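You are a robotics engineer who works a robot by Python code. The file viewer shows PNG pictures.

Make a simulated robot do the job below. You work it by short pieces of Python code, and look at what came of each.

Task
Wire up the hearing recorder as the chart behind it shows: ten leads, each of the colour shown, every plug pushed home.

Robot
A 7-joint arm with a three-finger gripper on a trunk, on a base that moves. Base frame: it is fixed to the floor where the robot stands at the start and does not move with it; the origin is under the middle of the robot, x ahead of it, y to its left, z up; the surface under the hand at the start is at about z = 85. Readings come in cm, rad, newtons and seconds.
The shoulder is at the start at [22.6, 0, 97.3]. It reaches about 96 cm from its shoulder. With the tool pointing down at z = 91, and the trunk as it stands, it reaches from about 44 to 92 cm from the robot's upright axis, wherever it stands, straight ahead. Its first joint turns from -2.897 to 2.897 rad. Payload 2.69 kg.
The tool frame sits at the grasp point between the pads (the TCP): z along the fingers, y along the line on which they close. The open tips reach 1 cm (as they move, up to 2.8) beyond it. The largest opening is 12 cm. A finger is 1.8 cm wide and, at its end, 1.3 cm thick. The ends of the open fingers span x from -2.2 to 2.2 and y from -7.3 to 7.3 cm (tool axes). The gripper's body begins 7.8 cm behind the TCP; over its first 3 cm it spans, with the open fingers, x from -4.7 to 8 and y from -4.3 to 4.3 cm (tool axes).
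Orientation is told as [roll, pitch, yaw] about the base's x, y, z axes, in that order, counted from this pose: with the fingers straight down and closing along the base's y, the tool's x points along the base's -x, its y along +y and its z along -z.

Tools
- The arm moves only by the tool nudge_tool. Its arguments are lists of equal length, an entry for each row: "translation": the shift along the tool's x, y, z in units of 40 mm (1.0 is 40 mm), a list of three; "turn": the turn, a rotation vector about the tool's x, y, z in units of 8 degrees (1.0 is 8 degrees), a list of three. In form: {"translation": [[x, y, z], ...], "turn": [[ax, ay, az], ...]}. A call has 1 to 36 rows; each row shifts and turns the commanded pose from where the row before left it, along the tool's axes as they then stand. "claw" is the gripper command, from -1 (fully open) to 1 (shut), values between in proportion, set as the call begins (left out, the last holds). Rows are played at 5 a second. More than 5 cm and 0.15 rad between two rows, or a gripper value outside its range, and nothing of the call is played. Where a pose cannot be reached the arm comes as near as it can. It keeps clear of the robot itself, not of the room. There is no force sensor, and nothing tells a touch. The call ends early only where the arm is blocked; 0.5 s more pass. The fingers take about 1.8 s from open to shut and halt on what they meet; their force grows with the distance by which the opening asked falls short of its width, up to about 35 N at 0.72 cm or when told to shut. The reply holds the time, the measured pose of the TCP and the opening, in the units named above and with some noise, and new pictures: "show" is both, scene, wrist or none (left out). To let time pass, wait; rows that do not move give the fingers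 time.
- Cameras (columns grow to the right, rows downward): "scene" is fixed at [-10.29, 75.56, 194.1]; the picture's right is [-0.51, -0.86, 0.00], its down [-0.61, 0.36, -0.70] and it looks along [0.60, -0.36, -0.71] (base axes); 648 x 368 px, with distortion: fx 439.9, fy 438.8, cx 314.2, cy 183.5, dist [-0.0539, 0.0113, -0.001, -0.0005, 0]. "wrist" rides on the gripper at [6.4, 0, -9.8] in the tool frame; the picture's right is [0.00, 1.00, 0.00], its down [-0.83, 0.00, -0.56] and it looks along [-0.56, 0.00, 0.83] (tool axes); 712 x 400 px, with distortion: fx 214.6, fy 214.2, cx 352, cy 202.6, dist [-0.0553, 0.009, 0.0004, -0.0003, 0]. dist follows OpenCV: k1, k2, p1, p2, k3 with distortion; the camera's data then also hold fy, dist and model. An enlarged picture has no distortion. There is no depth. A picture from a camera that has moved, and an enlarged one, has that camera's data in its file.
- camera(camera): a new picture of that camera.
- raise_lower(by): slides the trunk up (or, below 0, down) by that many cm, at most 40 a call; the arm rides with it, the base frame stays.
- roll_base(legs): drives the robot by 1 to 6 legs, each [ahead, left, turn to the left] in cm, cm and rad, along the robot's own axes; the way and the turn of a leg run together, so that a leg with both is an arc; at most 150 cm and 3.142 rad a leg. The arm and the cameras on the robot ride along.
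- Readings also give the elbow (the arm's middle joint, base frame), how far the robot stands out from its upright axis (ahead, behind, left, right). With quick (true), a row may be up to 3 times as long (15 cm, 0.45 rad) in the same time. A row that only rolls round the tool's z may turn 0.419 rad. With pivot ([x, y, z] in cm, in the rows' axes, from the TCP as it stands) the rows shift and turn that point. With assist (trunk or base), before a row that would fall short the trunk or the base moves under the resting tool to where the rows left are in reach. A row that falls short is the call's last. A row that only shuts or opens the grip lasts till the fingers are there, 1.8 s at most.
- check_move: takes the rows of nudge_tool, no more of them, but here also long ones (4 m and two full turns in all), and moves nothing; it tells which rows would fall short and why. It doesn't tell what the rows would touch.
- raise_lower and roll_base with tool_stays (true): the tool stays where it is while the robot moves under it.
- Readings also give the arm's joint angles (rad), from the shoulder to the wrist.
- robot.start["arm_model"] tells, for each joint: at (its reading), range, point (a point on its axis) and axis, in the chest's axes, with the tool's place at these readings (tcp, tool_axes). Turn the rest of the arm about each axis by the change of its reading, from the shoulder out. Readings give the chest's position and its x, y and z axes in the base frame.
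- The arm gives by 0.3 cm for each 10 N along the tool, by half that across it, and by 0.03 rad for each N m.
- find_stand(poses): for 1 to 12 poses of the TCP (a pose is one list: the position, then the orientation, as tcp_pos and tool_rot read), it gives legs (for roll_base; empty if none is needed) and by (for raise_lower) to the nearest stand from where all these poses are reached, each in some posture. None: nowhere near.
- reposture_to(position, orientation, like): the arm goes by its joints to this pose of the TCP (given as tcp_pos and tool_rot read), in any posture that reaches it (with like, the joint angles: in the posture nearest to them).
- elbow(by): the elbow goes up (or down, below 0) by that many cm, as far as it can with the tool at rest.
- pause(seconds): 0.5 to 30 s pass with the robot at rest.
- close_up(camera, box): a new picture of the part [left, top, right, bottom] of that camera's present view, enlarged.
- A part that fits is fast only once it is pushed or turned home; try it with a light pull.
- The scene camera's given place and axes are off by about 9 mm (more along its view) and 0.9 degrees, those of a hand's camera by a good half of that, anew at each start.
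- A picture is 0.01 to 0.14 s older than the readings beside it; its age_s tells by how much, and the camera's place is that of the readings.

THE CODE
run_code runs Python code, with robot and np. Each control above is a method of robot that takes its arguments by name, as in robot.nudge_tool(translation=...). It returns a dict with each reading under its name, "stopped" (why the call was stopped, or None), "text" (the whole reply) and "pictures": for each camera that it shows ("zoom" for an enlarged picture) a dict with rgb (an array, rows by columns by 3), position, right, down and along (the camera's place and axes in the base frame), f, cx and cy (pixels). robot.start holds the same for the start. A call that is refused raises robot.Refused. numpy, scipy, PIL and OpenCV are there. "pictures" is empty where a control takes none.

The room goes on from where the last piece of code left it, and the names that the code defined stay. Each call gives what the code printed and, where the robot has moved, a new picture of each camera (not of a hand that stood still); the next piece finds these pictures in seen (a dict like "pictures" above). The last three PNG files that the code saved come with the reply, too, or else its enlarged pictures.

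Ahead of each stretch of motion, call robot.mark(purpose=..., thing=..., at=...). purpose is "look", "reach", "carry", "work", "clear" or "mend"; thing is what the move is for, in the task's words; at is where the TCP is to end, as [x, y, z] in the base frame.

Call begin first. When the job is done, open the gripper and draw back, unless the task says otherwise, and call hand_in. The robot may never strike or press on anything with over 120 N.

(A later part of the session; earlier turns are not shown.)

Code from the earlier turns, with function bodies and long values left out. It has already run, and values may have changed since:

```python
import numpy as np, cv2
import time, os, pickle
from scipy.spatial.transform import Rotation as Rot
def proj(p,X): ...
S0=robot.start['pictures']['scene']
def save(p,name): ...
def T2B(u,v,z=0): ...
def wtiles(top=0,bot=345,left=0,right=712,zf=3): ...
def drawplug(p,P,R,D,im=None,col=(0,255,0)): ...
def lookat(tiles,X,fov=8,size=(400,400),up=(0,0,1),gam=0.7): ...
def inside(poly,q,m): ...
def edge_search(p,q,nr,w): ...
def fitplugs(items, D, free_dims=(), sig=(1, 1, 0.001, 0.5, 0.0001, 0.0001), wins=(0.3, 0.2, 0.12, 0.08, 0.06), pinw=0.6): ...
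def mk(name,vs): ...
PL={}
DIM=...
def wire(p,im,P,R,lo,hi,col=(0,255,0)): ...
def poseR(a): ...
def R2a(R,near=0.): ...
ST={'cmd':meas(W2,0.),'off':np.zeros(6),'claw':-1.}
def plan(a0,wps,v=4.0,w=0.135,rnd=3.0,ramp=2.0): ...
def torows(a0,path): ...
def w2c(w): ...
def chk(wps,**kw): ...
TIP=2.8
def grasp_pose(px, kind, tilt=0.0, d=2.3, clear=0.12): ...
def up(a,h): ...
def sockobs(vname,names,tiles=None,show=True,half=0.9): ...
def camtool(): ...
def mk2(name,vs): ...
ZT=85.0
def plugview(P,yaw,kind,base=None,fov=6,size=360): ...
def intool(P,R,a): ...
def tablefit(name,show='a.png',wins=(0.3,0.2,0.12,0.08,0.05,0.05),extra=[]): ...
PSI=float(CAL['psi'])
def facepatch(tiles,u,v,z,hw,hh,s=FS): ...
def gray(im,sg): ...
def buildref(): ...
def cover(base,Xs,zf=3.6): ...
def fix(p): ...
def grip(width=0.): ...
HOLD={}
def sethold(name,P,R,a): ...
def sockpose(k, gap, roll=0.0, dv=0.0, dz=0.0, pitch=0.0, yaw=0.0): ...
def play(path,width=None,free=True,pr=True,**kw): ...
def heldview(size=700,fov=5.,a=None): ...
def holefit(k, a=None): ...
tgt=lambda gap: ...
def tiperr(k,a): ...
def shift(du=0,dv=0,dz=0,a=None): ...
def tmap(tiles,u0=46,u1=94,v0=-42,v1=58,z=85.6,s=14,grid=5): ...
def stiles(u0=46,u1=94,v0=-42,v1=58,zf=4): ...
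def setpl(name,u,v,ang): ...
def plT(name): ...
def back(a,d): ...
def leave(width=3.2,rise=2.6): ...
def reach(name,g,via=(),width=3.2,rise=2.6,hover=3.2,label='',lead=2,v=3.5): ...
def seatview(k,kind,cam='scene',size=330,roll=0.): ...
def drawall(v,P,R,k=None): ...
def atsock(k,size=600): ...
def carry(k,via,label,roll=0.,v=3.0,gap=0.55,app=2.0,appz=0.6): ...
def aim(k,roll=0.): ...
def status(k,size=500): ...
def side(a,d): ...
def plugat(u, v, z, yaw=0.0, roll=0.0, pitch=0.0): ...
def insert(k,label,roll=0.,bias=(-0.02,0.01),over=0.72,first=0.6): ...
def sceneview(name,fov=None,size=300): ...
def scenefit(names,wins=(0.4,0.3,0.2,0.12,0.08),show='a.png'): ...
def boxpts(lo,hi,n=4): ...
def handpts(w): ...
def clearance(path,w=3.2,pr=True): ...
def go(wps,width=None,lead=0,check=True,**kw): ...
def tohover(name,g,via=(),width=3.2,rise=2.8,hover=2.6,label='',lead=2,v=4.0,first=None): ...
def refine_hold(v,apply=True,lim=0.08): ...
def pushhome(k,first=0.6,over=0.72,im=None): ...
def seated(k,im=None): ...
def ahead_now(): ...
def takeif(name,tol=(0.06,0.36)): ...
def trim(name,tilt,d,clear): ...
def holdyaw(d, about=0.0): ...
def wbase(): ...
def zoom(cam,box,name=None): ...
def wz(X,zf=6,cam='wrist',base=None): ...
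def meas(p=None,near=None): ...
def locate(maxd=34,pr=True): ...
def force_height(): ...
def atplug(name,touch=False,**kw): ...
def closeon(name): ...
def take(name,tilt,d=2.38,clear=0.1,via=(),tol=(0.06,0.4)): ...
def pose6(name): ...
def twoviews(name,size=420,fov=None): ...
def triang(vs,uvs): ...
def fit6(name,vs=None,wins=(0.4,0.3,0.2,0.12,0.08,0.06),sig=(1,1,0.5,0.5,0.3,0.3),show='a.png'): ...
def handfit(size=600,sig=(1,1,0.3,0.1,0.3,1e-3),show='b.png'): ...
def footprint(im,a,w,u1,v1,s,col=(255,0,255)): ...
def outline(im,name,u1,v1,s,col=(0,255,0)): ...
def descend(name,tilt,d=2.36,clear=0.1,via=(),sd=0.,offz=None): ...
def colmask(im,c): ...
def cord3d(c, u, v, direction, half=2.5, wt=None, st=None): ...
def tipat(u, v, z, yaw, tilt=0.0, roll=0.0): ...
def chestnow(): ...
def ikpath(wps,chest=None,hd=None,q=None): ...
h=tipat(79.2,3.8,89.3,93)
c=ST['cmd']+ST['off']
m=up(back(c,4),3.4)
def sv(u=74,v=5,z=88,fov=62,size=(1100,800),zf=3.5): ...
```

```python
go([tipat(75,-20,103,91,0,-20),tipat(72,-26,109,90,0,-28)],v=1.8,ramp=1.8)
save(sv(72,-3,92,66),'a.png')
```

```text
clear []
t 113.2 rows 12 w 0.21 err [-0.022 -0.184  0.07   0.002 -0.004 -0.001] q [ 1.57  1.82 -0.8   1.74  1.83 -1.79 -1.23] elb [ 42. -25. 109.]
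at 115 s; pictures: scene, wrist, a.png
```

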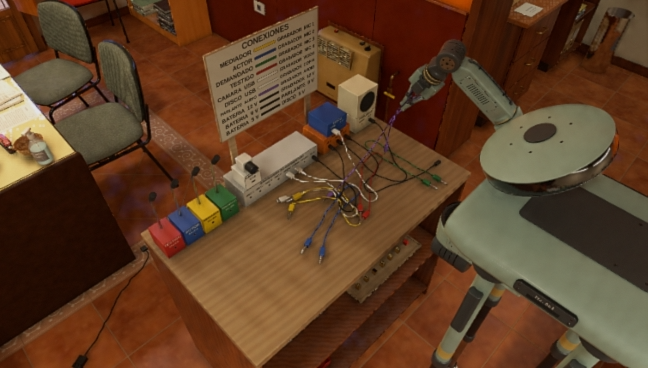

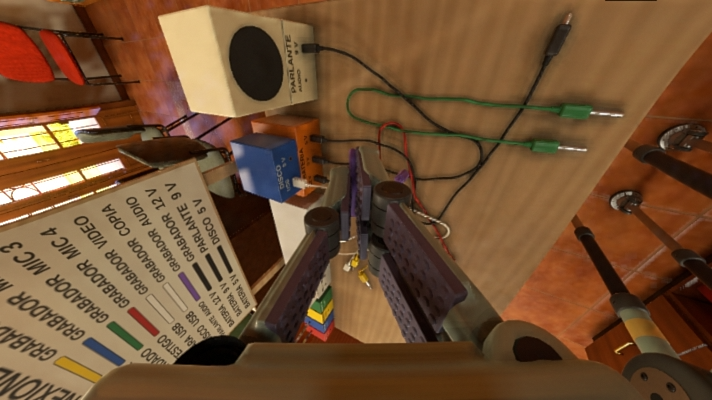

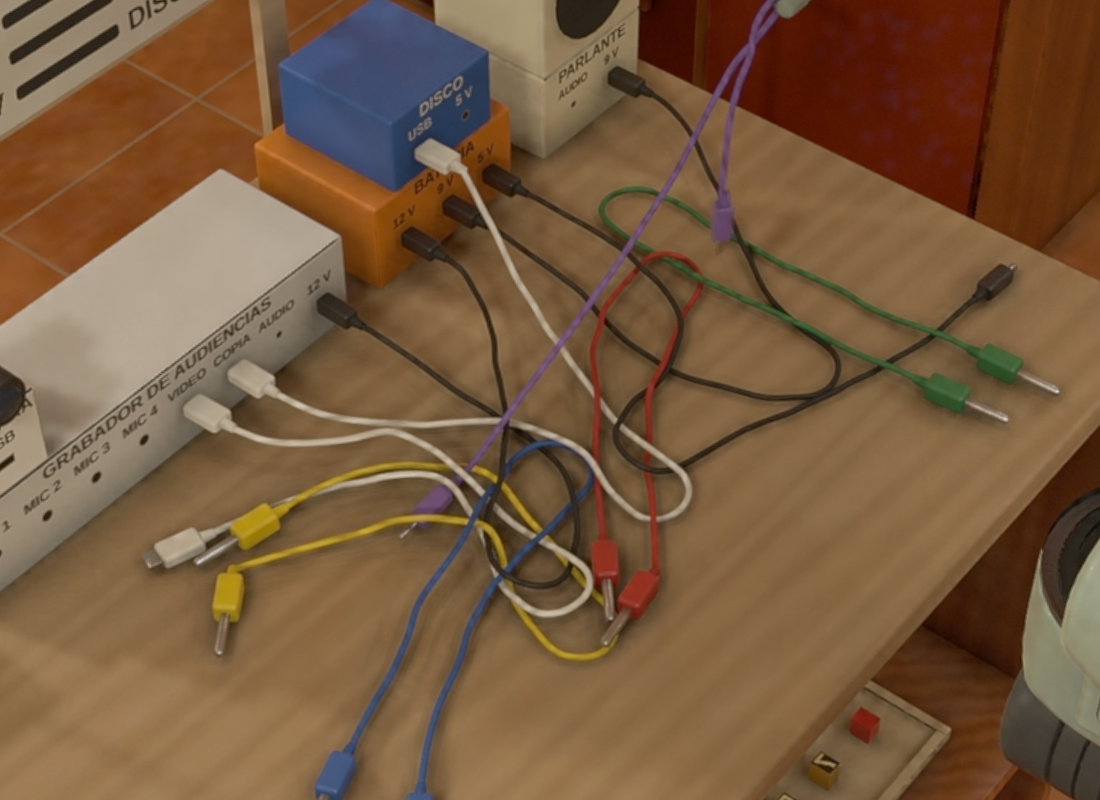

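```python
save(sv(75,7,87,24,(1100,800),zf=6),'a.png')
```

```text
at 118 s; pictures: a.png
```

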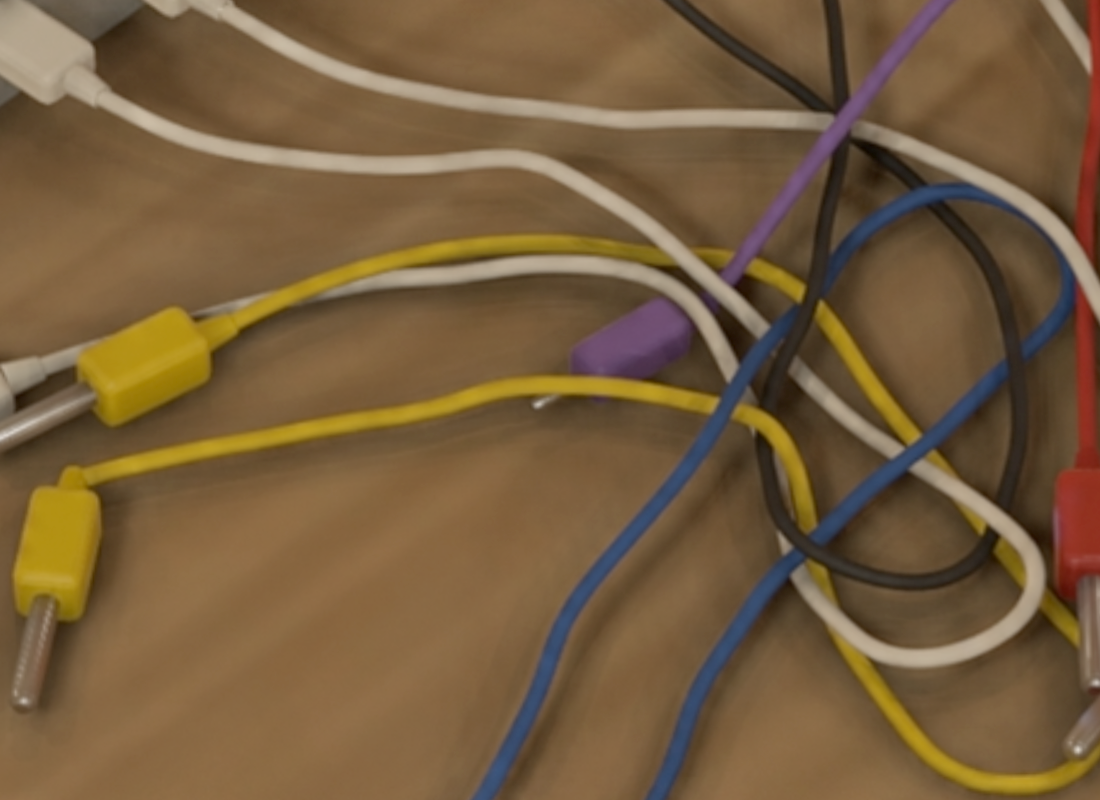

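```python
go([tipat(69,-26,118,90,0,-42)],v=1.8,ramp=1.8)
save(sv(73,2,89,44,(1000,720),zf=4.5),'a.png')
```

```text
clear []
t 122.3 rows 7 w 0.21 err [-0.049 -0.09   0.001 -0.    -0.001  0.006] q [ 1.65  1.83 -0.59  1.73  1.85 -1.75 -1.24] elb [ 38. -25. 109.]
at 123 s; pictures: scene, wrist, a.png
```

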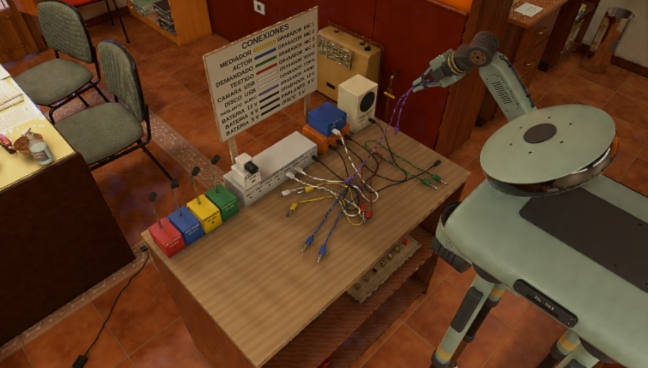

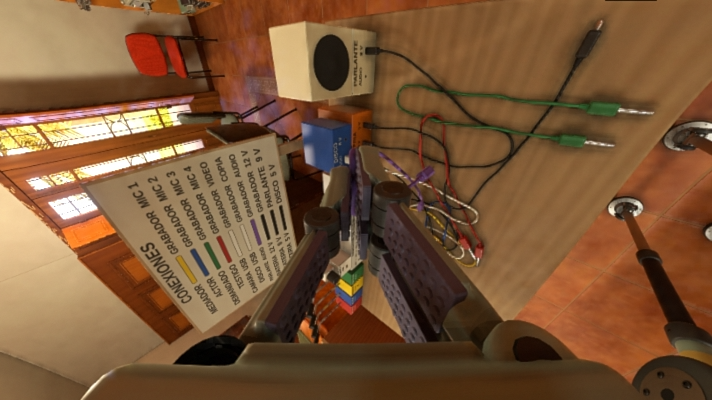

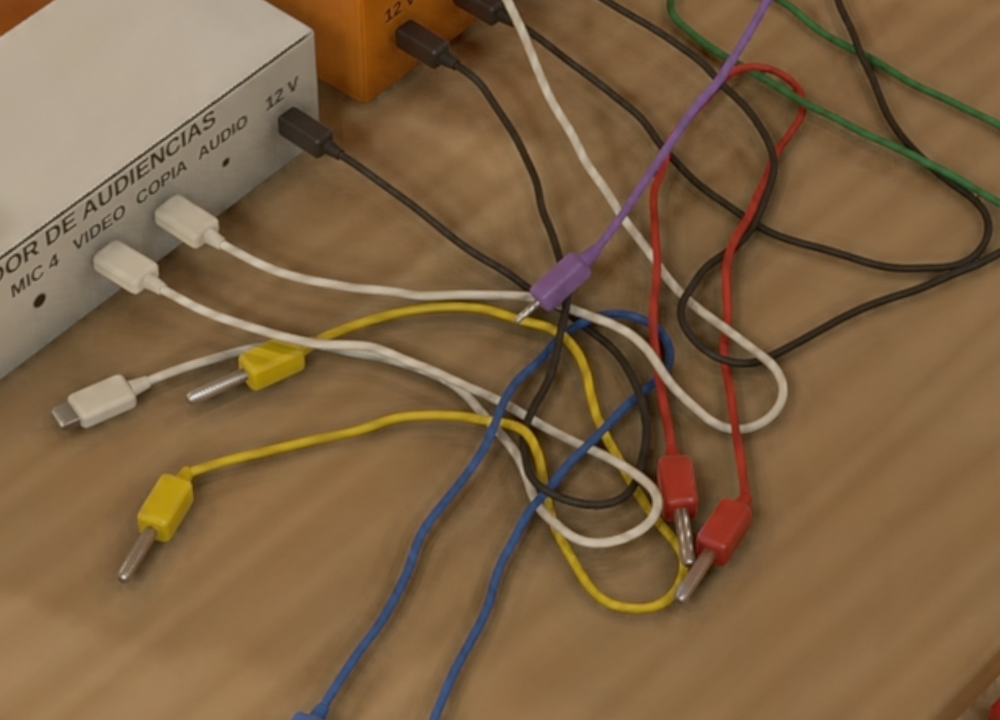

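```python
W=[tipat(68,-20,125,70,15,-45),tipat(62,-15,131,35,42,-35),tipat(56,-14,131,0,58,0),tipat(55,-13,126,0,52,0),tipat(55,3,109,0,25,0),tipat(55,15,94,0,5,0),tipat(55,19,86,0,0,0)]
ikpath(W); chk(W[:3],v=2.2)
```

```text
[ 66. -20. 127.] [ 1.65  1.97 -0.5   1.7   1.93 -1.71 -0.89] err 0.00 elbow [ 30. -32. 114.]
[ 60. -15. 133.] [ 1.79  2.06 -0.33  1.69  2.08 -1.68 -0.34] err 0.00 elbow [ 26. -30. 117.]
[ 54. -14. 132.] [ 2.08  2.01 -0.23  1.83  2.23 -1.54  0.46] err 0.00 elbow [ 17. -28. 116.]
[ 53. -13. 128.] [ 2.1   1.98 -0.24  1.93  2.29 -1.58  0.5 ] err 0.00 elbow [ 16. -28. 115.]
[ 54.   3. 112.] [ 1.64  2.16 -0.37  2.24  2.42 -1.66  1.13] err 0.00 elbow [ 30. -28. 120.]
[55. 15. 97.] [ 0.91  2.16 -0.96  2.34  2.31 -1.53  1.6 ] err 0.00 elbow [ 51. -21. 119.]
[55. 19. 89.] [ 0.7   2.15 -1.26  2.36  2.19 -1.36  1.68] err 0.00 elbow [ 56. -17. 118.]
would fall short: row 12, 13 (row 12: the arm would meet the robot's body; short by 0.8 cm and 0.087 rad; another posture of the arm reaches the last pose; with assist the robot looks for a place from which the rows are in reach)
at 125 s; pictures: scene, wrist
```

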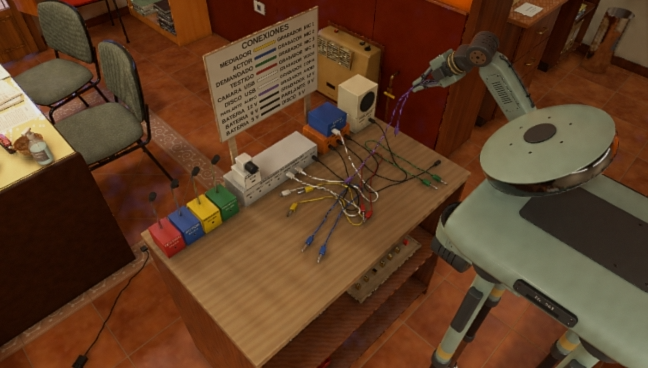

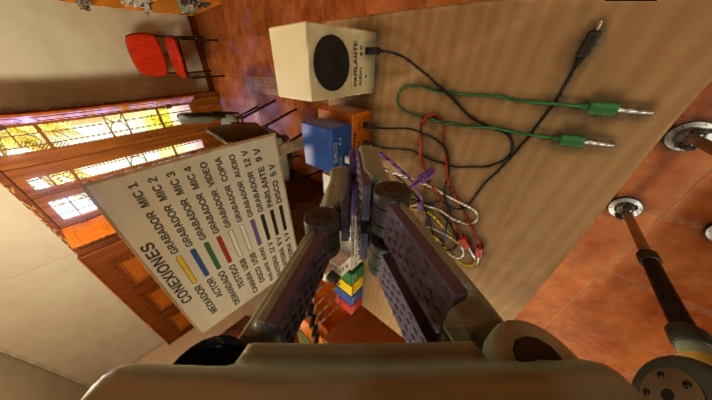

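```python
def chk2(wps,n=36):
    A=np.array([ST['cmd']]+list(wps)); p=plan(ST['cmd'],wps,v=4,w=0.14,ramp=1.0)
    idx=np.unique(np.round(np.linspace(0,len(p)-1,min(n,len(p)))).astype(int)); tr,tu=torows(ST['cmd'],p[idx])
    return robot.check_move(translation=tr,turn=tu)['text'][:150]
for (z,t,ro,yw) in ((129,45,15,0),(129,38,25,0),(127,40,10,0),(129,30,35,0),(128,35,0,30),(128,42,0,45)):
    W=[tipat(66,-19,125,55,20,-25),tipat(56.5,-13,z,yw,t,ro),tipat(55.5,-12,z-4,yw*0.8,t-4,ro),tipat(55,3,109,yw*0.4,t*0.45,ro*0.5),tipat(55,15,94,0,3,0),tipat(55,19,86,0,0,0)]
    print(z,t,ro,yw,chk2(W))
```

```text
129 45 15 0 would fall short: row 5, 6, 7, 8, 9, 23, 24, 25, 26, 27, 28, 29 (row 5: the arm would meet the robot's body; short by 1.8 cm and 0.105 rad; another po
129 38 25 0 would fall short: row 5, 6, 7, 8, 9, 10, 11, 12, 25, 26, 27, 28, 29, 30 (row 5: the arm would meet the robot's body; short by 1.7 cm and 0.105 rad; an
127 40 10 0 would fall short: row 5, 6, 7, 8, 9, 23, 24, 25, 26, 27, 28, 29 (row 5: the arm would meet the robot's body; short by 1.9 cm and 0.105 rad; another po
129 30 35 0 would fall short: row 5, 6, 7, 8, 9, 10, 11, 12, 13, 14 (row 5: the arm would meet the robot's body; short by 1.9 cm and 0.105 rad; another posture of
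128 35 0 30 would fall short: row 5, 6, 7, 8, 9, 10, 20, 21, 22, 23, 24, 25 (row 5: the arm would meet the robot's body; short by 1.7 cm and 0.105 rad; another po
128 42 0 45 would fall short: row 5, 6, 7, 8, 9, 20, 21, 22, 23, 24, 25 (row 5: the arm would meet the robot's body; short by 1.9 cm and 0.105 rad; another postur
at 125 s; pictures: scene, wrist
```

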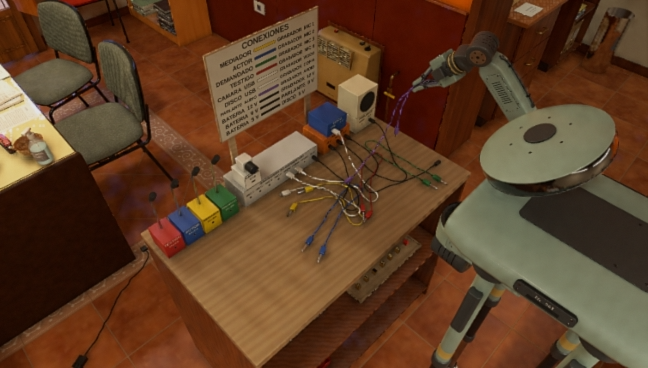

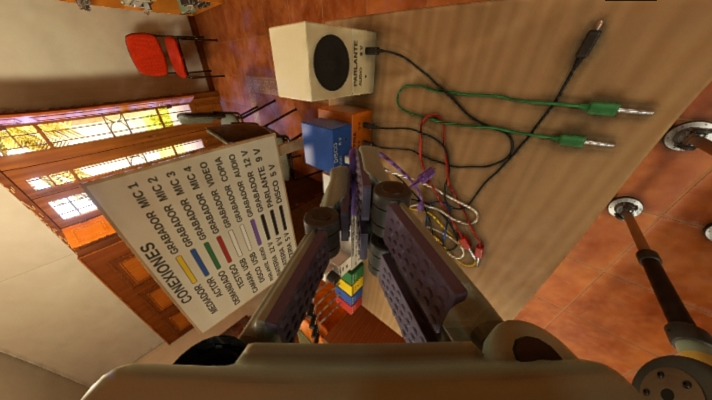

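```python
def lean(u,v,z,yaw,lam,az=0.):
    # finger ends at (u,v,z); hand first yawed, then leaned by lam degrees so that the fingers point towards azimuth az
    ax=T2B(np.sin(np.radians(az)),-np.cos(np.radians(az))); R=Rot.from_rotvec(ax*np.radians(lam)).as_matrix()@poseR([0,0,0,PSI+np.radians(yaw),0,0])
    return np.r_[T2B(u,v,z)-TIP*R[:,2],R2a(R,PSI+np.radians(yaw))]
for (l1,l2,l3,az) in ((55,40,15,0),(60,45,20,10),(55,35,10,25),(60,45,15,40),(65,50,25,25)):
    W=[lean(66,-19,125,55,52,az/2),lean(56.5,-13,129,10,l1,az),lean(55.5,-12,125,0,l1-3,az),lean(55,3,109,0,l2,az+20),lean(55,15,94,0,l3,az+30),lean(55,19,86,0,0,0)]
    print(l1,l2,l3,az,chk2(W))
```

```text
55 40 15 0 every row is in reach
60 45 20 10 every row is in reach
55 35 10 25 every row is in reach
60 45 15 40 every row is in reach
65 50 25 25 every row is in reach
at 125 s; pictures: scene, wrist
```

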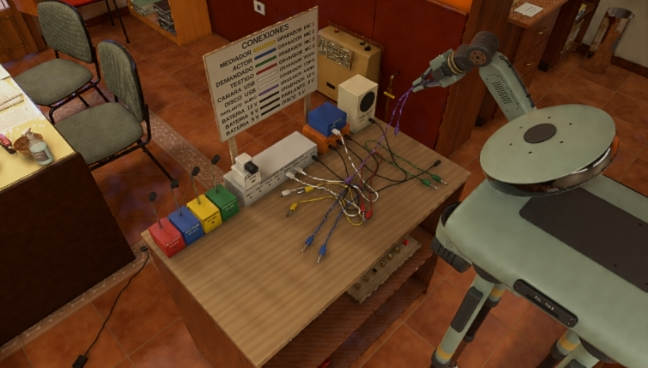

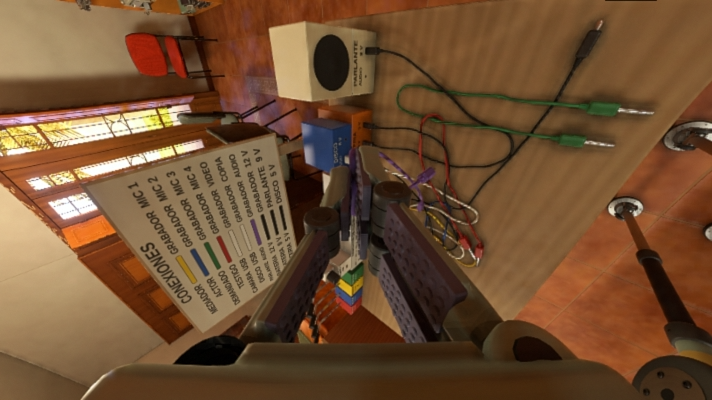

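```python
robot.mark(purpose='carry',thing='purple lead, to the bare front strip',at=lean(55,19,86,0,0)[:3].tolist())
W=[lean(69,-19,127,65,54,0),lean(63,-14,131,35,58,10),lean(56,-13,130,8,58,15)]
print(chk2(W)); go(W,v=1.8,ramp=3.0)
save(sv(60,-8,100,66,(1000,800),zf=3),'a.png')
```

```text
every row is in reach
clear []
t 129.5 rows 20 w 0.21 err [ 0.006 -0.015 -0.047 -0.001 -0.002  0.001] q [ 1.76  1.88 -0.17  1.8   2.18 -1.7   0.52] elb [ 33. -25. 112.]
at 131 s; pictures: scene, wrist, a.png
```

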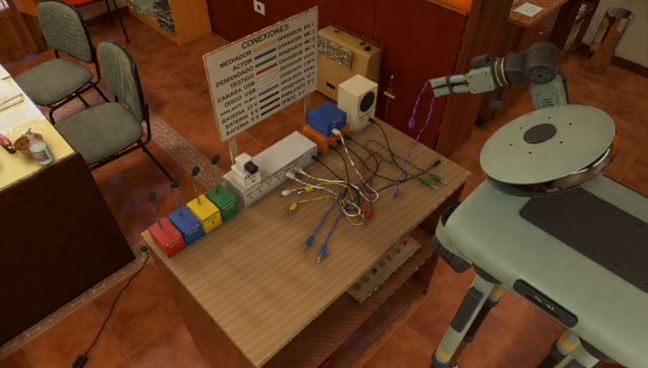

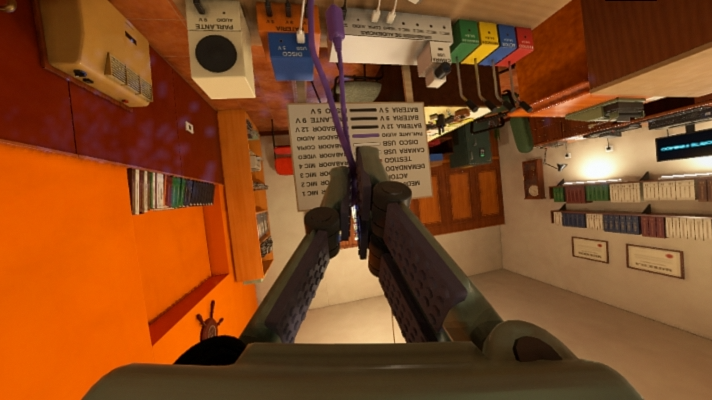

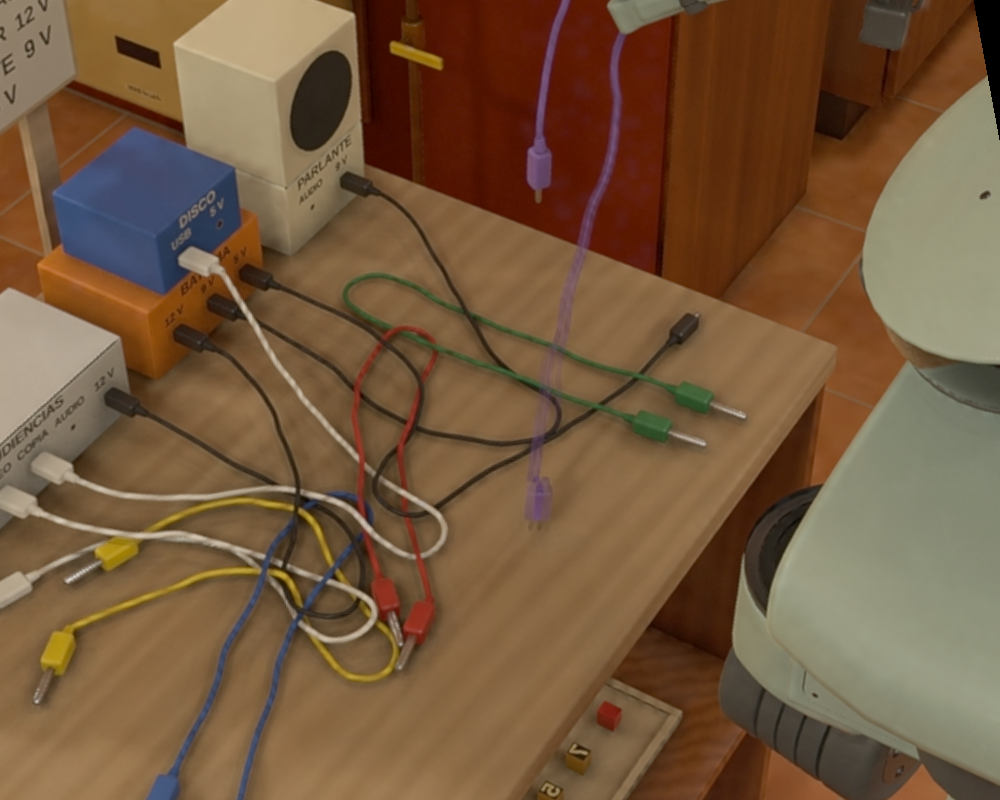

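```python
time.sleep(2)
v=sv(57,-12,103,50,(800,1000),zf=3); m=colmask(v['rgb'],'P'); im=v['rgb'].copy()
for u_,col in ((54,(255,255,0)),(57,(0,255,255)),(60,(255,0,0))):
    for z_ in range(85,131,5):
        q=proj(v,T2B(u_,-13,z_)); cv2.circle(im,(int(q[0]),int(q[1])),2,col,-1)
        if u_==54: cv2.putText(im,str(z_),(int(q[0])+6,int(q[1])+4),0,0.45,col,1)
save(im,'a.png')
```

```text
at 134 s; pictures: a.png
```

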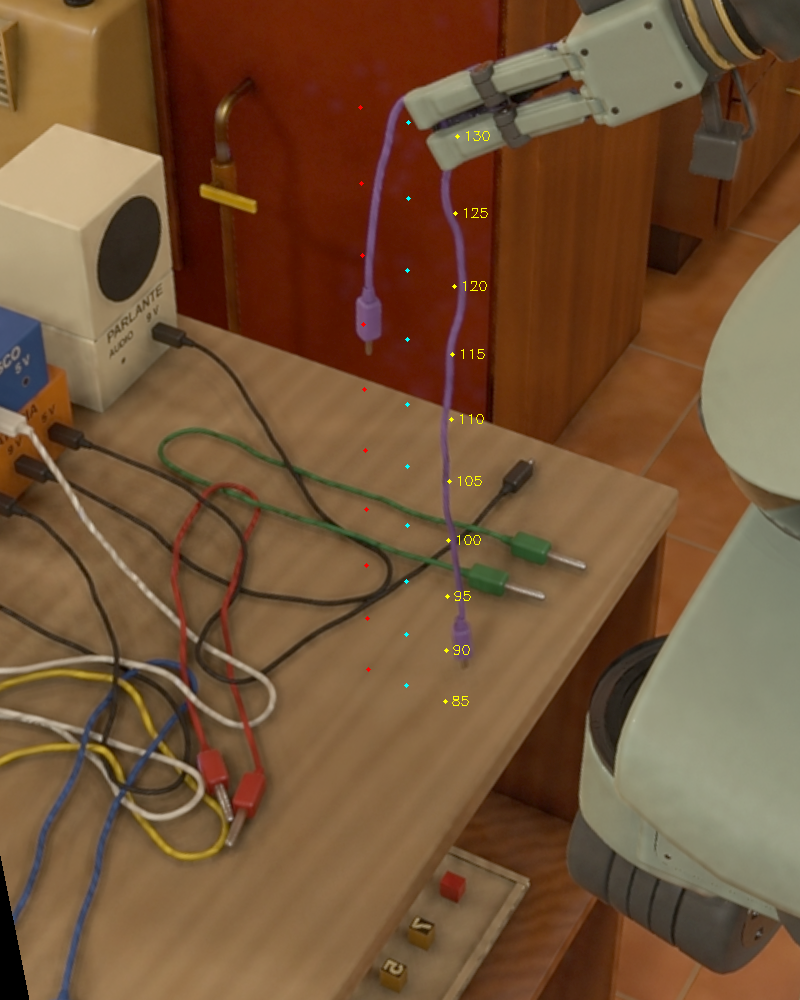

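```python
W=[lean(54.7,-15,126,3,56,15),lean(54.7,-9,121,0,51,20),lean(54.3,3,107,0,38,30),lean(54,7,102,0,28,35),lean(54,15.5,91,0,10,35),lean(54,18.5,85.7,0,0,0)]
print(chk2(W)); go(W,v=2.4,ramp=2.0)
save(tmap(stiles(46,92,-30,34,zf=4),46,92,-30,34,s=18),'a.png')
```

```text
every row is in reach
clear []
t 143.3 rows 26 w 0.21 err [ 0.011  0.042 -0.14  -0.001 -0.    -0.002] q [ 0.62  1.9  -1.19  2.4   2.07 -1.58  1.85] elb [ 63.  -1. 110.]
at 144 s; pictures: scene, wrist, a.png
```

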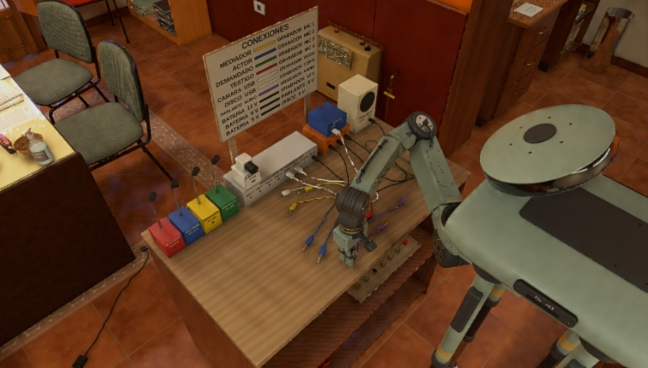

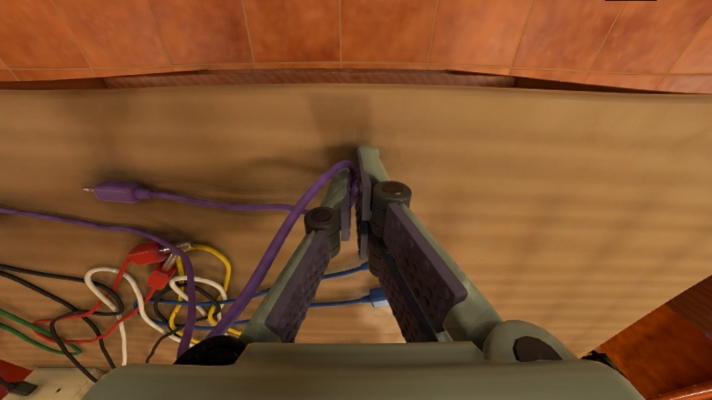

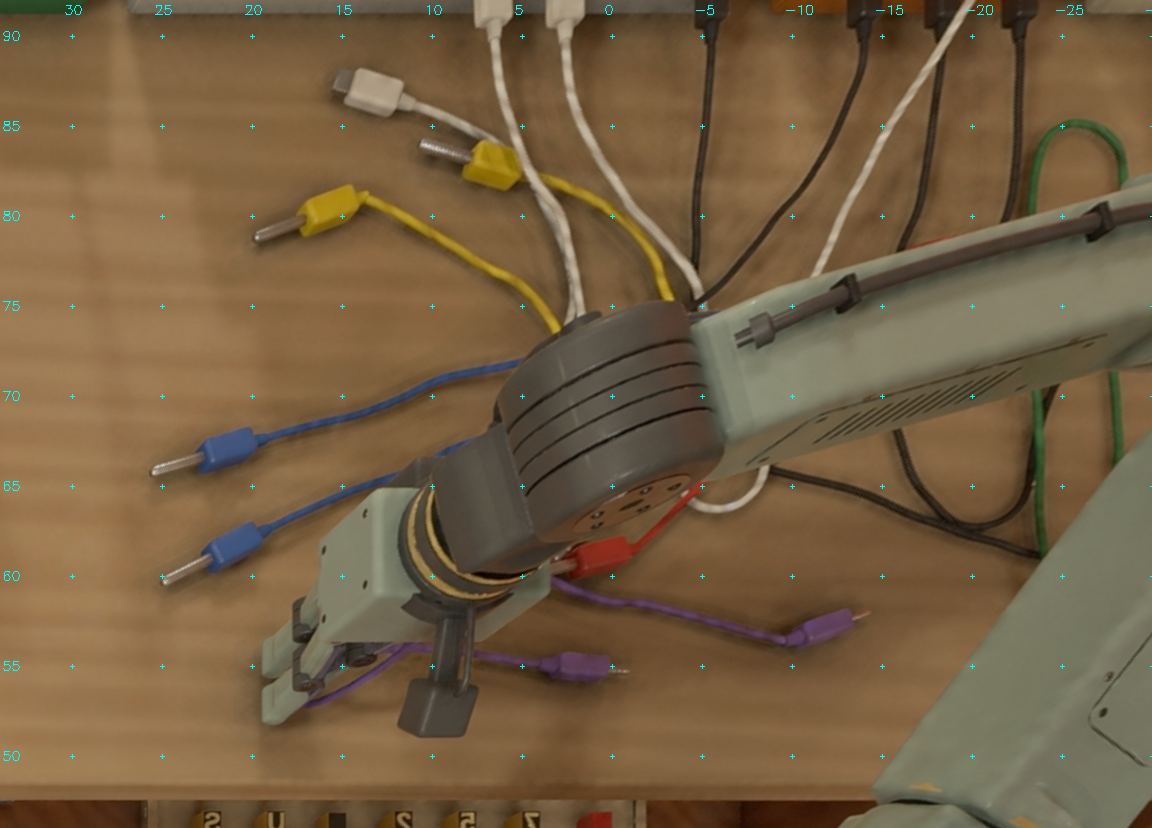

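```python
def fakehold(kind,tilt,d=2.38,clear=0.05):
    x=np.array([0,0,0,0,0,0.]); g=grasp_pose(x,kind,tilt,d,clear); D=DIM[kind]; p,Rr=intool(np.array([0,0,ZT+D['H']/2]),np.eye(3),g); return dict(p=p,R=Rr,D=D,name='x')
keep=dict(HOLD)
for k,kind,opts in (('M1','jack',((0.14,-0.35),(0.14,-0.45),(0.2,-0.3),(0.2,-0.4),(0.33,0))),('M2','jack',((0.14,0.35),(0.14,0.45),(0.2,0.35),(0.2,0.45))),('M3','jack',((0.1,0),(0.14,0),(0.1,0.1))),('DEM','jack',((0.05,0),(0.1,0))),('MED','jack',((0.1,0),))):
    for t,ro in opts:
        HOLD.update(fakehold(kind,t)); print(k,t,ro,end=' '); clearance([sockpose(k,-DIM[kind]['pl'],ro)+[0,0,0,0,-0.02,0]],1.5)
for t,d in ((0.19,2.85),(0.22,2.8),(0.25,2.6),(0.16,3.0)):
    HOLD.update(fakehold('usb',t,d)); print('CAM',t,d,end=' '); clearance([sockpose('CAM',-0.85)+[0,0,0,0,-0.02,0]],1.7)
HOLD.update(keep)
go([lean(53.3,24.5,85.8,0,0,0)],v=2.4,ramp=1.5)
```

```text
M1 0.14 -0.35 clear [(('fing', 'rec'), 0.26, 0), (('palm', 'lens'), 0.26, 0), (('fing', 'mics'), 0.96, 0)]
M1 0.14 -0.45 clear [(('fing', 'rec'), 0.26, 0), (('fing', 'mics'), 0.91, 0), (('palm', 'lens'), 1.43, 0)]
M1 0.2 -0.3 clear [(('fing', 'rec'), 0.28, 0), (('palm', 'lens'), 0.36, 0), (('fing', 'cam'), 1.33, 0)]
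M1 0.2 -0.4 clear [(('fing', 'rec'), 0.28, 0), (('palm', 'lens'), 0.99, 0), (('fing', 'mics'), 1.27, 0)]
M1 0.33 0 clear [(('bump', 'lens'), -0.1, 0), (('fing', 'rec'), 0.35, 0), (('fing', 'cam'), 1.33, 0)]
M2 0.14 0.35 clear [(('fing', 'rec'), 0.26, 0), (('palm', 'lens'), 0.27, 0), (('fing', 'cam'), 0.68, 0)]
M2 0.14 0.45 clear [(('fing', 'rec'), 0.26, 0), (('fing', 'cam'), 0.67, 0), (('palm', 'lens'), 1.45, 0)]
M2 0.2 0.35 clear [(('fing', 'rec'), 0.28, 0), (('palm', 'lens'), 0.5, 0), (('fing', 'cam'), 0.85, 0)]
M2 0.2 0.45 clear [(('fing', 'rec'), 0.28, 0), (('fing', 'cam'), 0.85, 0), (('palm', 'lens'), 1.57, 0)]
M3 0.1 0 clear [(('fing', 'rec'), 0.25, 0), (('palm', 'lens'), 0.25, 0), (('fing', 'cam'), 0.6, 0)]
M3 0.14 0 clear [(('palm', 'lens'), 0.25, 0), (('fing', 'rec'), 0.26, 0), (('fing', 'cam'), 0.73, 0)]
M3 0.1 0.1 clear [(('fing', 'rec'), 0.25, 0), (('fing', 'cam'), 0.73, 0), (('palm', 'cam'), 1.27, 0)]
DEM 0.05 0 clear [(('fing', 'mics'), 0.23, 0), (('bump', 'necks'), 0.57, 0), (('wrist', 'necks'), 0.99, 0)]
DEM 0.1 0 clear [(('fing', 'mics'), 0.24, 0), (('bump', 'necks'), 1.14, 0), (('wrist', 'necks'), 1.99, 0)]
MED 0.1 0 clear [(('fing', 'mics'), 0.24, 0), (('bump', 'necks'), 1.14, 0), (('wrist', 'necks'), 1.99, 0)]
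CAM 0.19 2.85 clear [(('fing', 'lens'), -0.07, 0), (('fing', 'cam'), 0.73, 0), (('fing', 'rec'), 2.48, 0)]
CAM 0.22 2.8 clear [(('fing', 'lens'), 0.02, 0), (('fing', 'cam'), 0.7, 0), (('fing', 'rec'), 2.59, 0)]
CAM 0.25 2.6 clear [(('fing', 'lens'), -0.03, 0), (('fing', 'cam'), 0.51, 0), (('fing', 'camtop'), 2.51, 0)]
CAM 0.16 3.0 clear [(('fing', 'lens'), -0.06, 0), (('fing', 'cam'), 0.87, 0), (('fing', 'rec'), 2.41, 0)]
clear []
t 144.7 rows 4 w 0.21 err [-0.024 -0.191 -0.161 -0.001  0.001 -0.002] q [ 0.4   1.9  -1.25  2.3   2.03 -1.59  1.96] elb [ 65.   6. 110.]
at 145 s; pictures: scene, wrist
```

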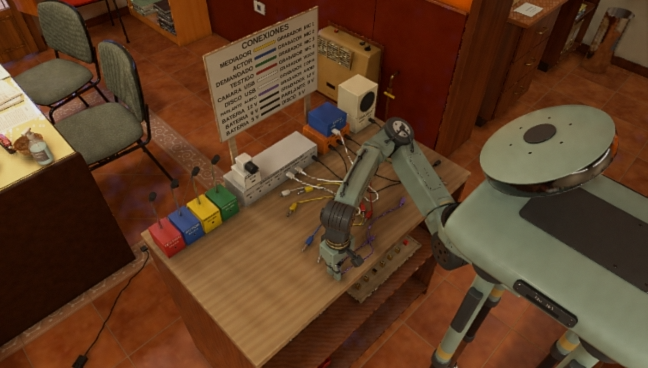

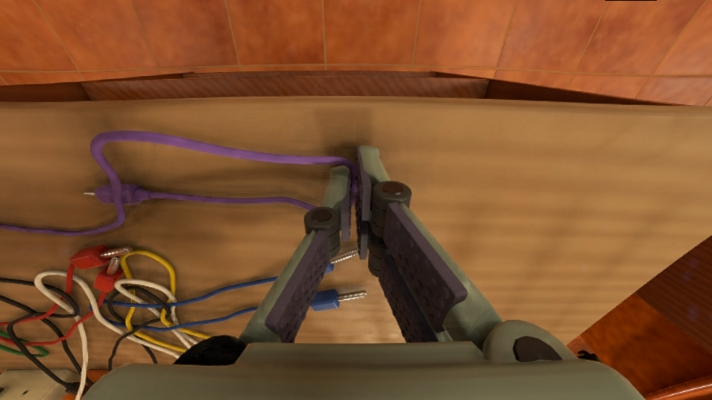

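```python
setpl('Yb',79.5,17.2,116); scenefit(['Yb'],show='b.png')
g=grasp_pose(PL['Yb'],'jack',tilt=0.15,d=2.38,clear=0.1)
robot.mark(purpose='clear',thing='purple lead',at=up(ST['cmd'],5)[:3].tolist())
ST['off']=np.array([0,0.05,0,0,0,0]); c=ST['cmd']+ST['off']
play(np.array([c,c,up(c,0.8),up(c,2.6)])-ST['off'],width=3.0,pr=False)
m=up(g,6.5); m[:2]=0.5*(g[:2]+c[:2]); m[3]=0.5*(g[3]+c[3])
a=tohover('Yb',g,via=[m],width=3.0,hover=3.2,label='yellow lead, plug for GRABADOR MIC 1',first=up(c,6),lead=0)
save(tmap(wtiles(0,330,100,600,zf=2.5),66,92,-8,24,z=85.7,s=30),'c.png')
```

```text
Yb [ 79.63   17.272 108.988] moved [ 0.108  0.103 -0.122] res 0.015
clear [(('palm', 'lens'), 6.9, 17), (('fing', 'rec'), 7.46, 17), (('palm', 'cam'), 7.8, 17)]
t 150.6 rows 18 w 3.00 err [ 0.05  -0.093 -0.008  0.    -0.004  0.005] q [ 0.6   1.72 -1.26  1.63  1.86 -1.77 -0.8 ] elb [ 65.  -1. 104.]
loc n=13 rms 0.015 d [-0.16  0.11  0.03] sd [0.03 0.02 0.03] | T [80.41 14.57 91.41] -cmd [-0.113 -0.042  0.009 -0.001 -0.006  0.005]
Yb moved [ 0.057 -0.013  0.029] res 0.007
[ 79.682  17.245 110.654]
at 151 s; pictures: scene, wrist, b.png, a.png, c.png
```

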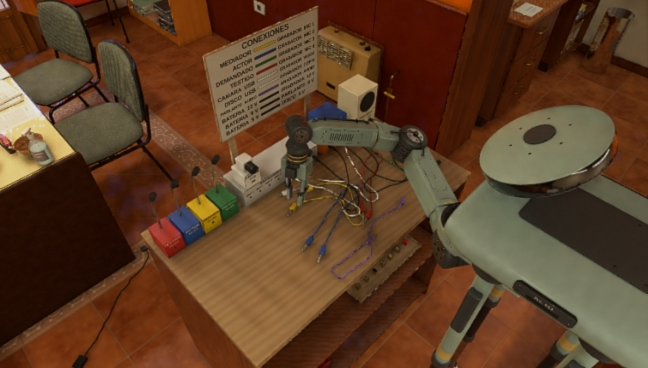

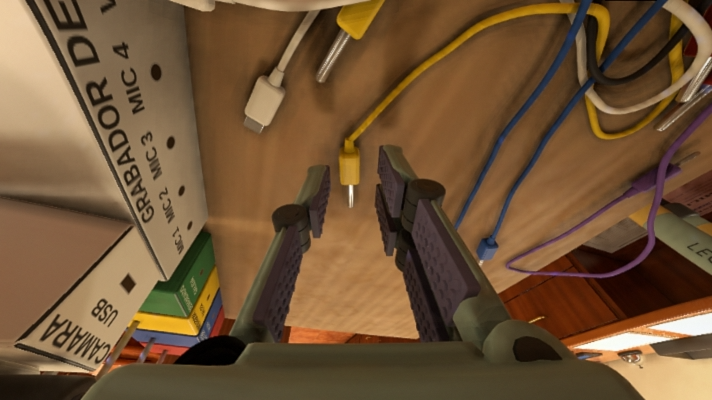

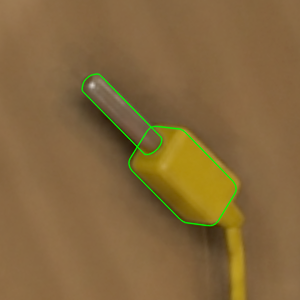

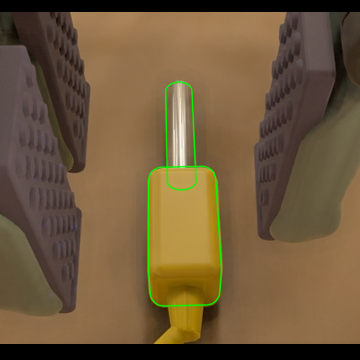

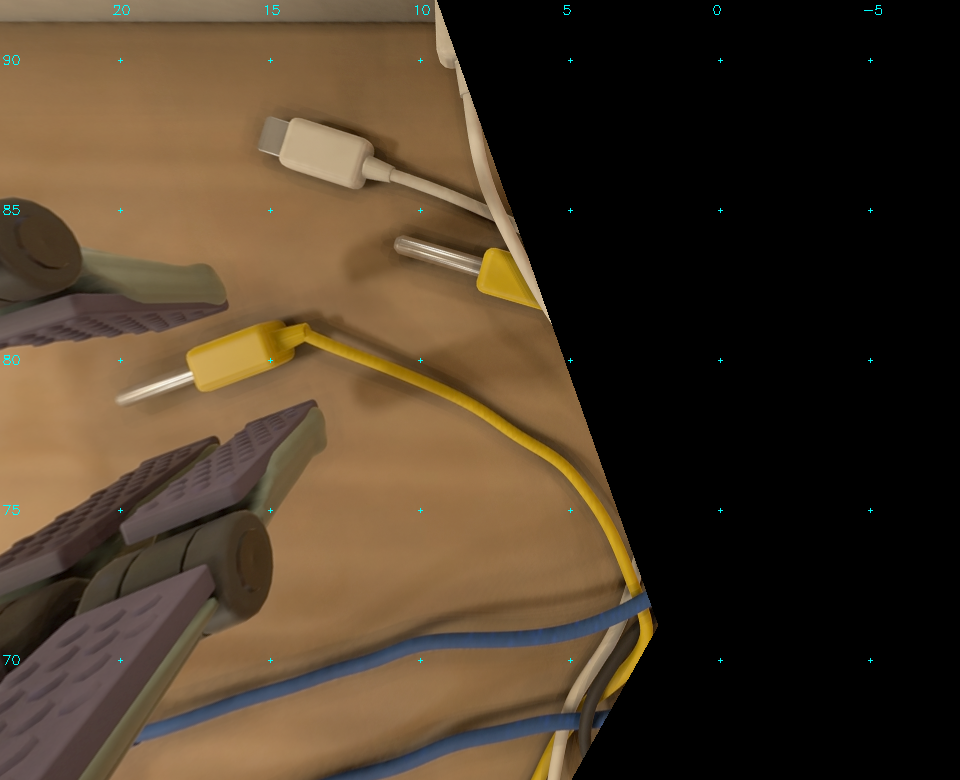

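```python
x0=PL['Yb'].copy(); vs=twoviews('Yb',600); fit6('Yb',vs[:1],wins=(0.2,0.12,0.08,0.06,0.04),show=None); PL['Yb']=x0
DD,xs,poses,e=fitplugs([[vs[:1],tuple(x0)]],DIM['jack'],('L','W','pl','r'),sig=(1,1,1e-3,0.5,1e-4,1e-4),wins=(0.15,0.1,0.06,0.04)); print({k:round(float(v),2) for k,v in DD.items()},e,xs)
save(np.hstack([drawplug(v,*poses[0],DD) for v in vs]),'a.png')
```

```text
Yb [ 79.654  17.383 110.461] dz -0.20 pitch 0.041 roll -0.018 res 0.004
{'L': 2.91, 'W': 1.44, 'H': 1.45, 'r': 0.35, 'pl': 2.79, 'pw': 0.64, 'ph': 0.64} 0.002892065421274144 [[72.662 36.986 -0.     2.183  0.    -0.   ]]
at 151 s; pictures: a.png
```

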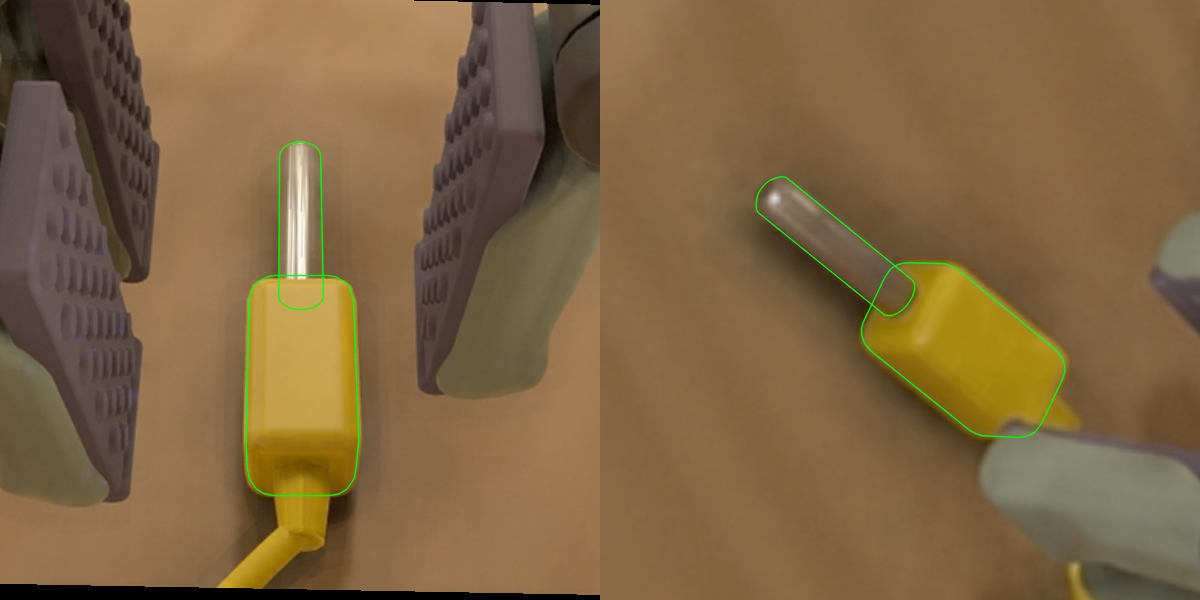

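```python
DIM['jack'].update(W=1.5,H=1.5,r=0.3,L=2.8,pl=2.8,ch=0.13)
tablefit('Yb',wins=(0.12,0.08,0.05))
take('Yb',0.15,d=2.38,clear=0.1)
```

```text
Yb moved [-0.006 -0.024  0.02 ] res 0.018
clear [(('palm', 'rec'), 6.6, 4), (('palm', 'lens'), 6.82, 4), (('cam', 'rec'), 6.87, 4)]
t 151.8 rows 5 w 3.00 err [ 0.067 -0.237 -0.113 -0.002 -0.005  0.003] q [ 0.6   1.68 -1.31  1.65  1.82 -1.73 -0.85] elb [ 65.  -1. 102.]
loc n=9 rms 0.011 d [-0.22  0.17  0.14] sd [0.04 0.02 0.04] | T [80.66 14.55 88.14] -cmd [-0.146 -0.126 -0.001 -0.006 -0.008  0.002]
Yb moved [ 0.014 -0.047 -0.033] res 0.020
plug in tool [-2.435 -0.046  2.764] yaw -0.027
ahead 0.24 lowest corner 0.06
hold [-2.435 -0.046  2.764] ypr [-0.027  0.142 -0.006]
pin dy [np.float64(-0.108), np.float64(0.024)] body front dx -0.07
t 152.8 width 1.53 None
hold [-2.436 -0.037  2.758] ypr [-0.027  0.142 -0.006]
hand moved [ 0.008  0.005 -0.006]
pin dy [np.float64(0.012), np.float64(0.016)] body front dx -0.21
at 153 s; pictures: scene, wrist, a.png
```

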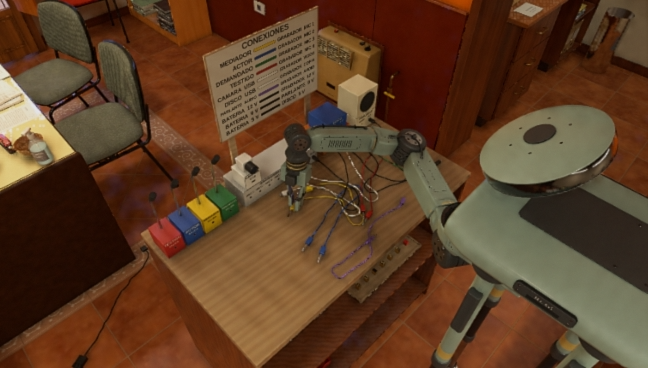

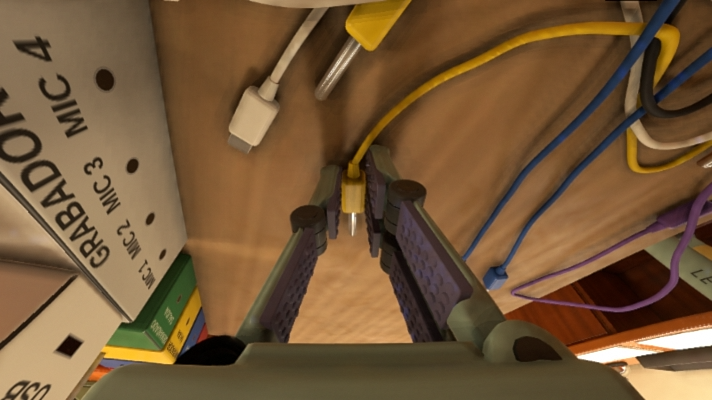

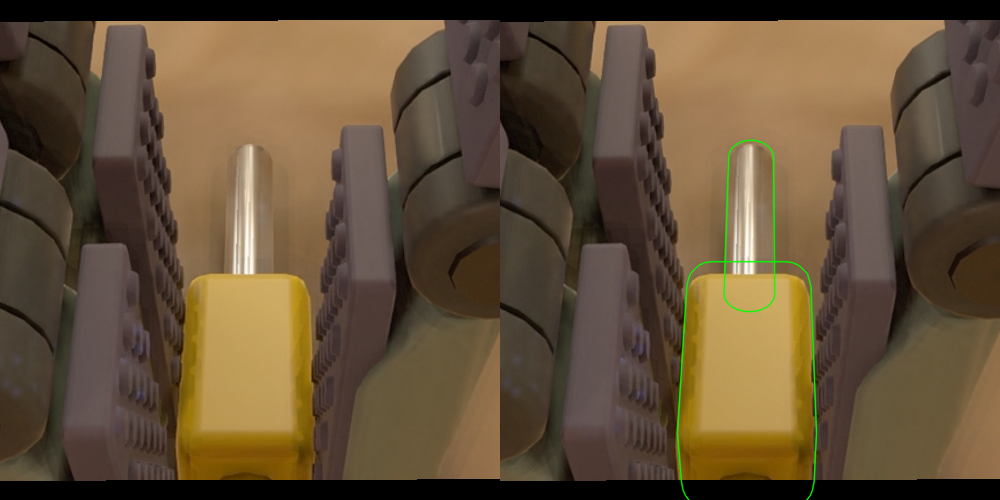

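```python
def heldview(size=700,fov=5.,a=None):
    a=ST['loc'] if a is None else a; Rt=poseR(a); P=a[:3]+Rt@HOLD['p']; R=Rt@HOLD['R']; D=HOLD['D']; jack=D['pl']>2
    c=P+((0.2 if jack else D['pl']*0.5-0.6))*R[:,0]; t=wz(c,4 if jack else 5); return lookat([t],c,fov+(2.0 if jack else 0),(size,size),up=R[:,0]+R[:,2]),P,R
HOLD['p']=HOLD['p']-HOLD['R'][:,0]*0.2; DIM['jack']['pl']=2.95; HOLD['D']=DIM['jack']
v,P,R=heldview(size=900); refine_hold(v,False); save(drawall(v,P,R),'a.png')
print(HOLD['p'])
```

```text
pin dy [np.float64(0.01), np.float64(-0.004)] body front dx -0.002
[-2.238 -0.02   2.73 ]
at 153 s; pictures: a.png
```

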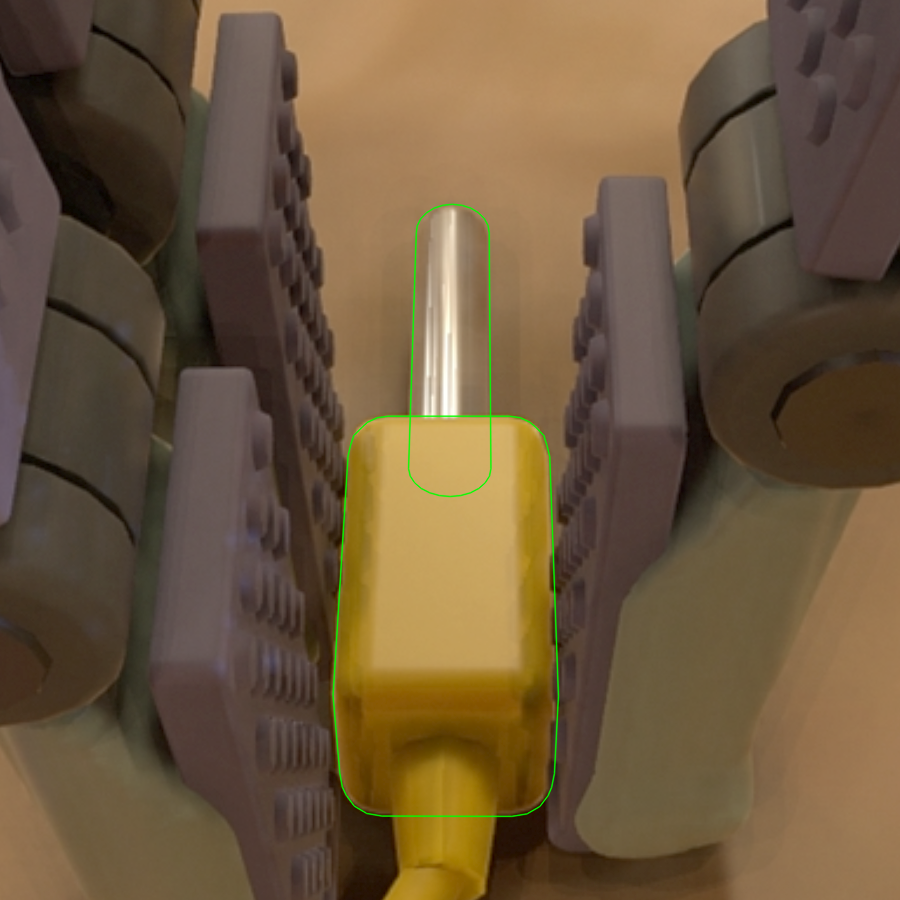

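```python
HOLD['dx0']=0.; ST['off']=np.array([-0.03,0.0,0.0,0,0,0]); RO=-0.42
a=carry('M1',[plugat(80.2,18,88.3,100),plugat(83.5,22.5,89.3,45,RO*0.5)],'yellow lead, plug for GRABADOR MIC 1',roll=RO,app=1.5,appz=0.3)
refine_hold(ST['v'],False)
```

```text
clear [(('palm', 'lens'), 3.39, 17), (('fing', 'rec'), 3.53, 17), (('bump', 'cam'), 3.55, 17)]
t 156.7 rows 18 w 1.53 err [ 0.137 -0.161 -0.145 -0.001  0.005 -0.001] q [ 0.01  1.94 -1.71  1.21  1.65 -1.9   1.09] elb [ 62.  19. 110.]
loc n=16 rms 0.009 d [-0.13  0.14  0.02] sd [0.02 0.01 0.03] | T [85.46 25.21 90.15] -cmd [-0.024 -0.077 -0.122 -0.002  0.006 -0.002]
hole [ 0.007  0.022 -0.003  0.004] tip [-0.553 -0.081 -0.092]
pin dy [np.float64(0.038), np.float64(0.046)] body front dx -0.01
at 157 s; pictures: scene, wrist, a.png
```

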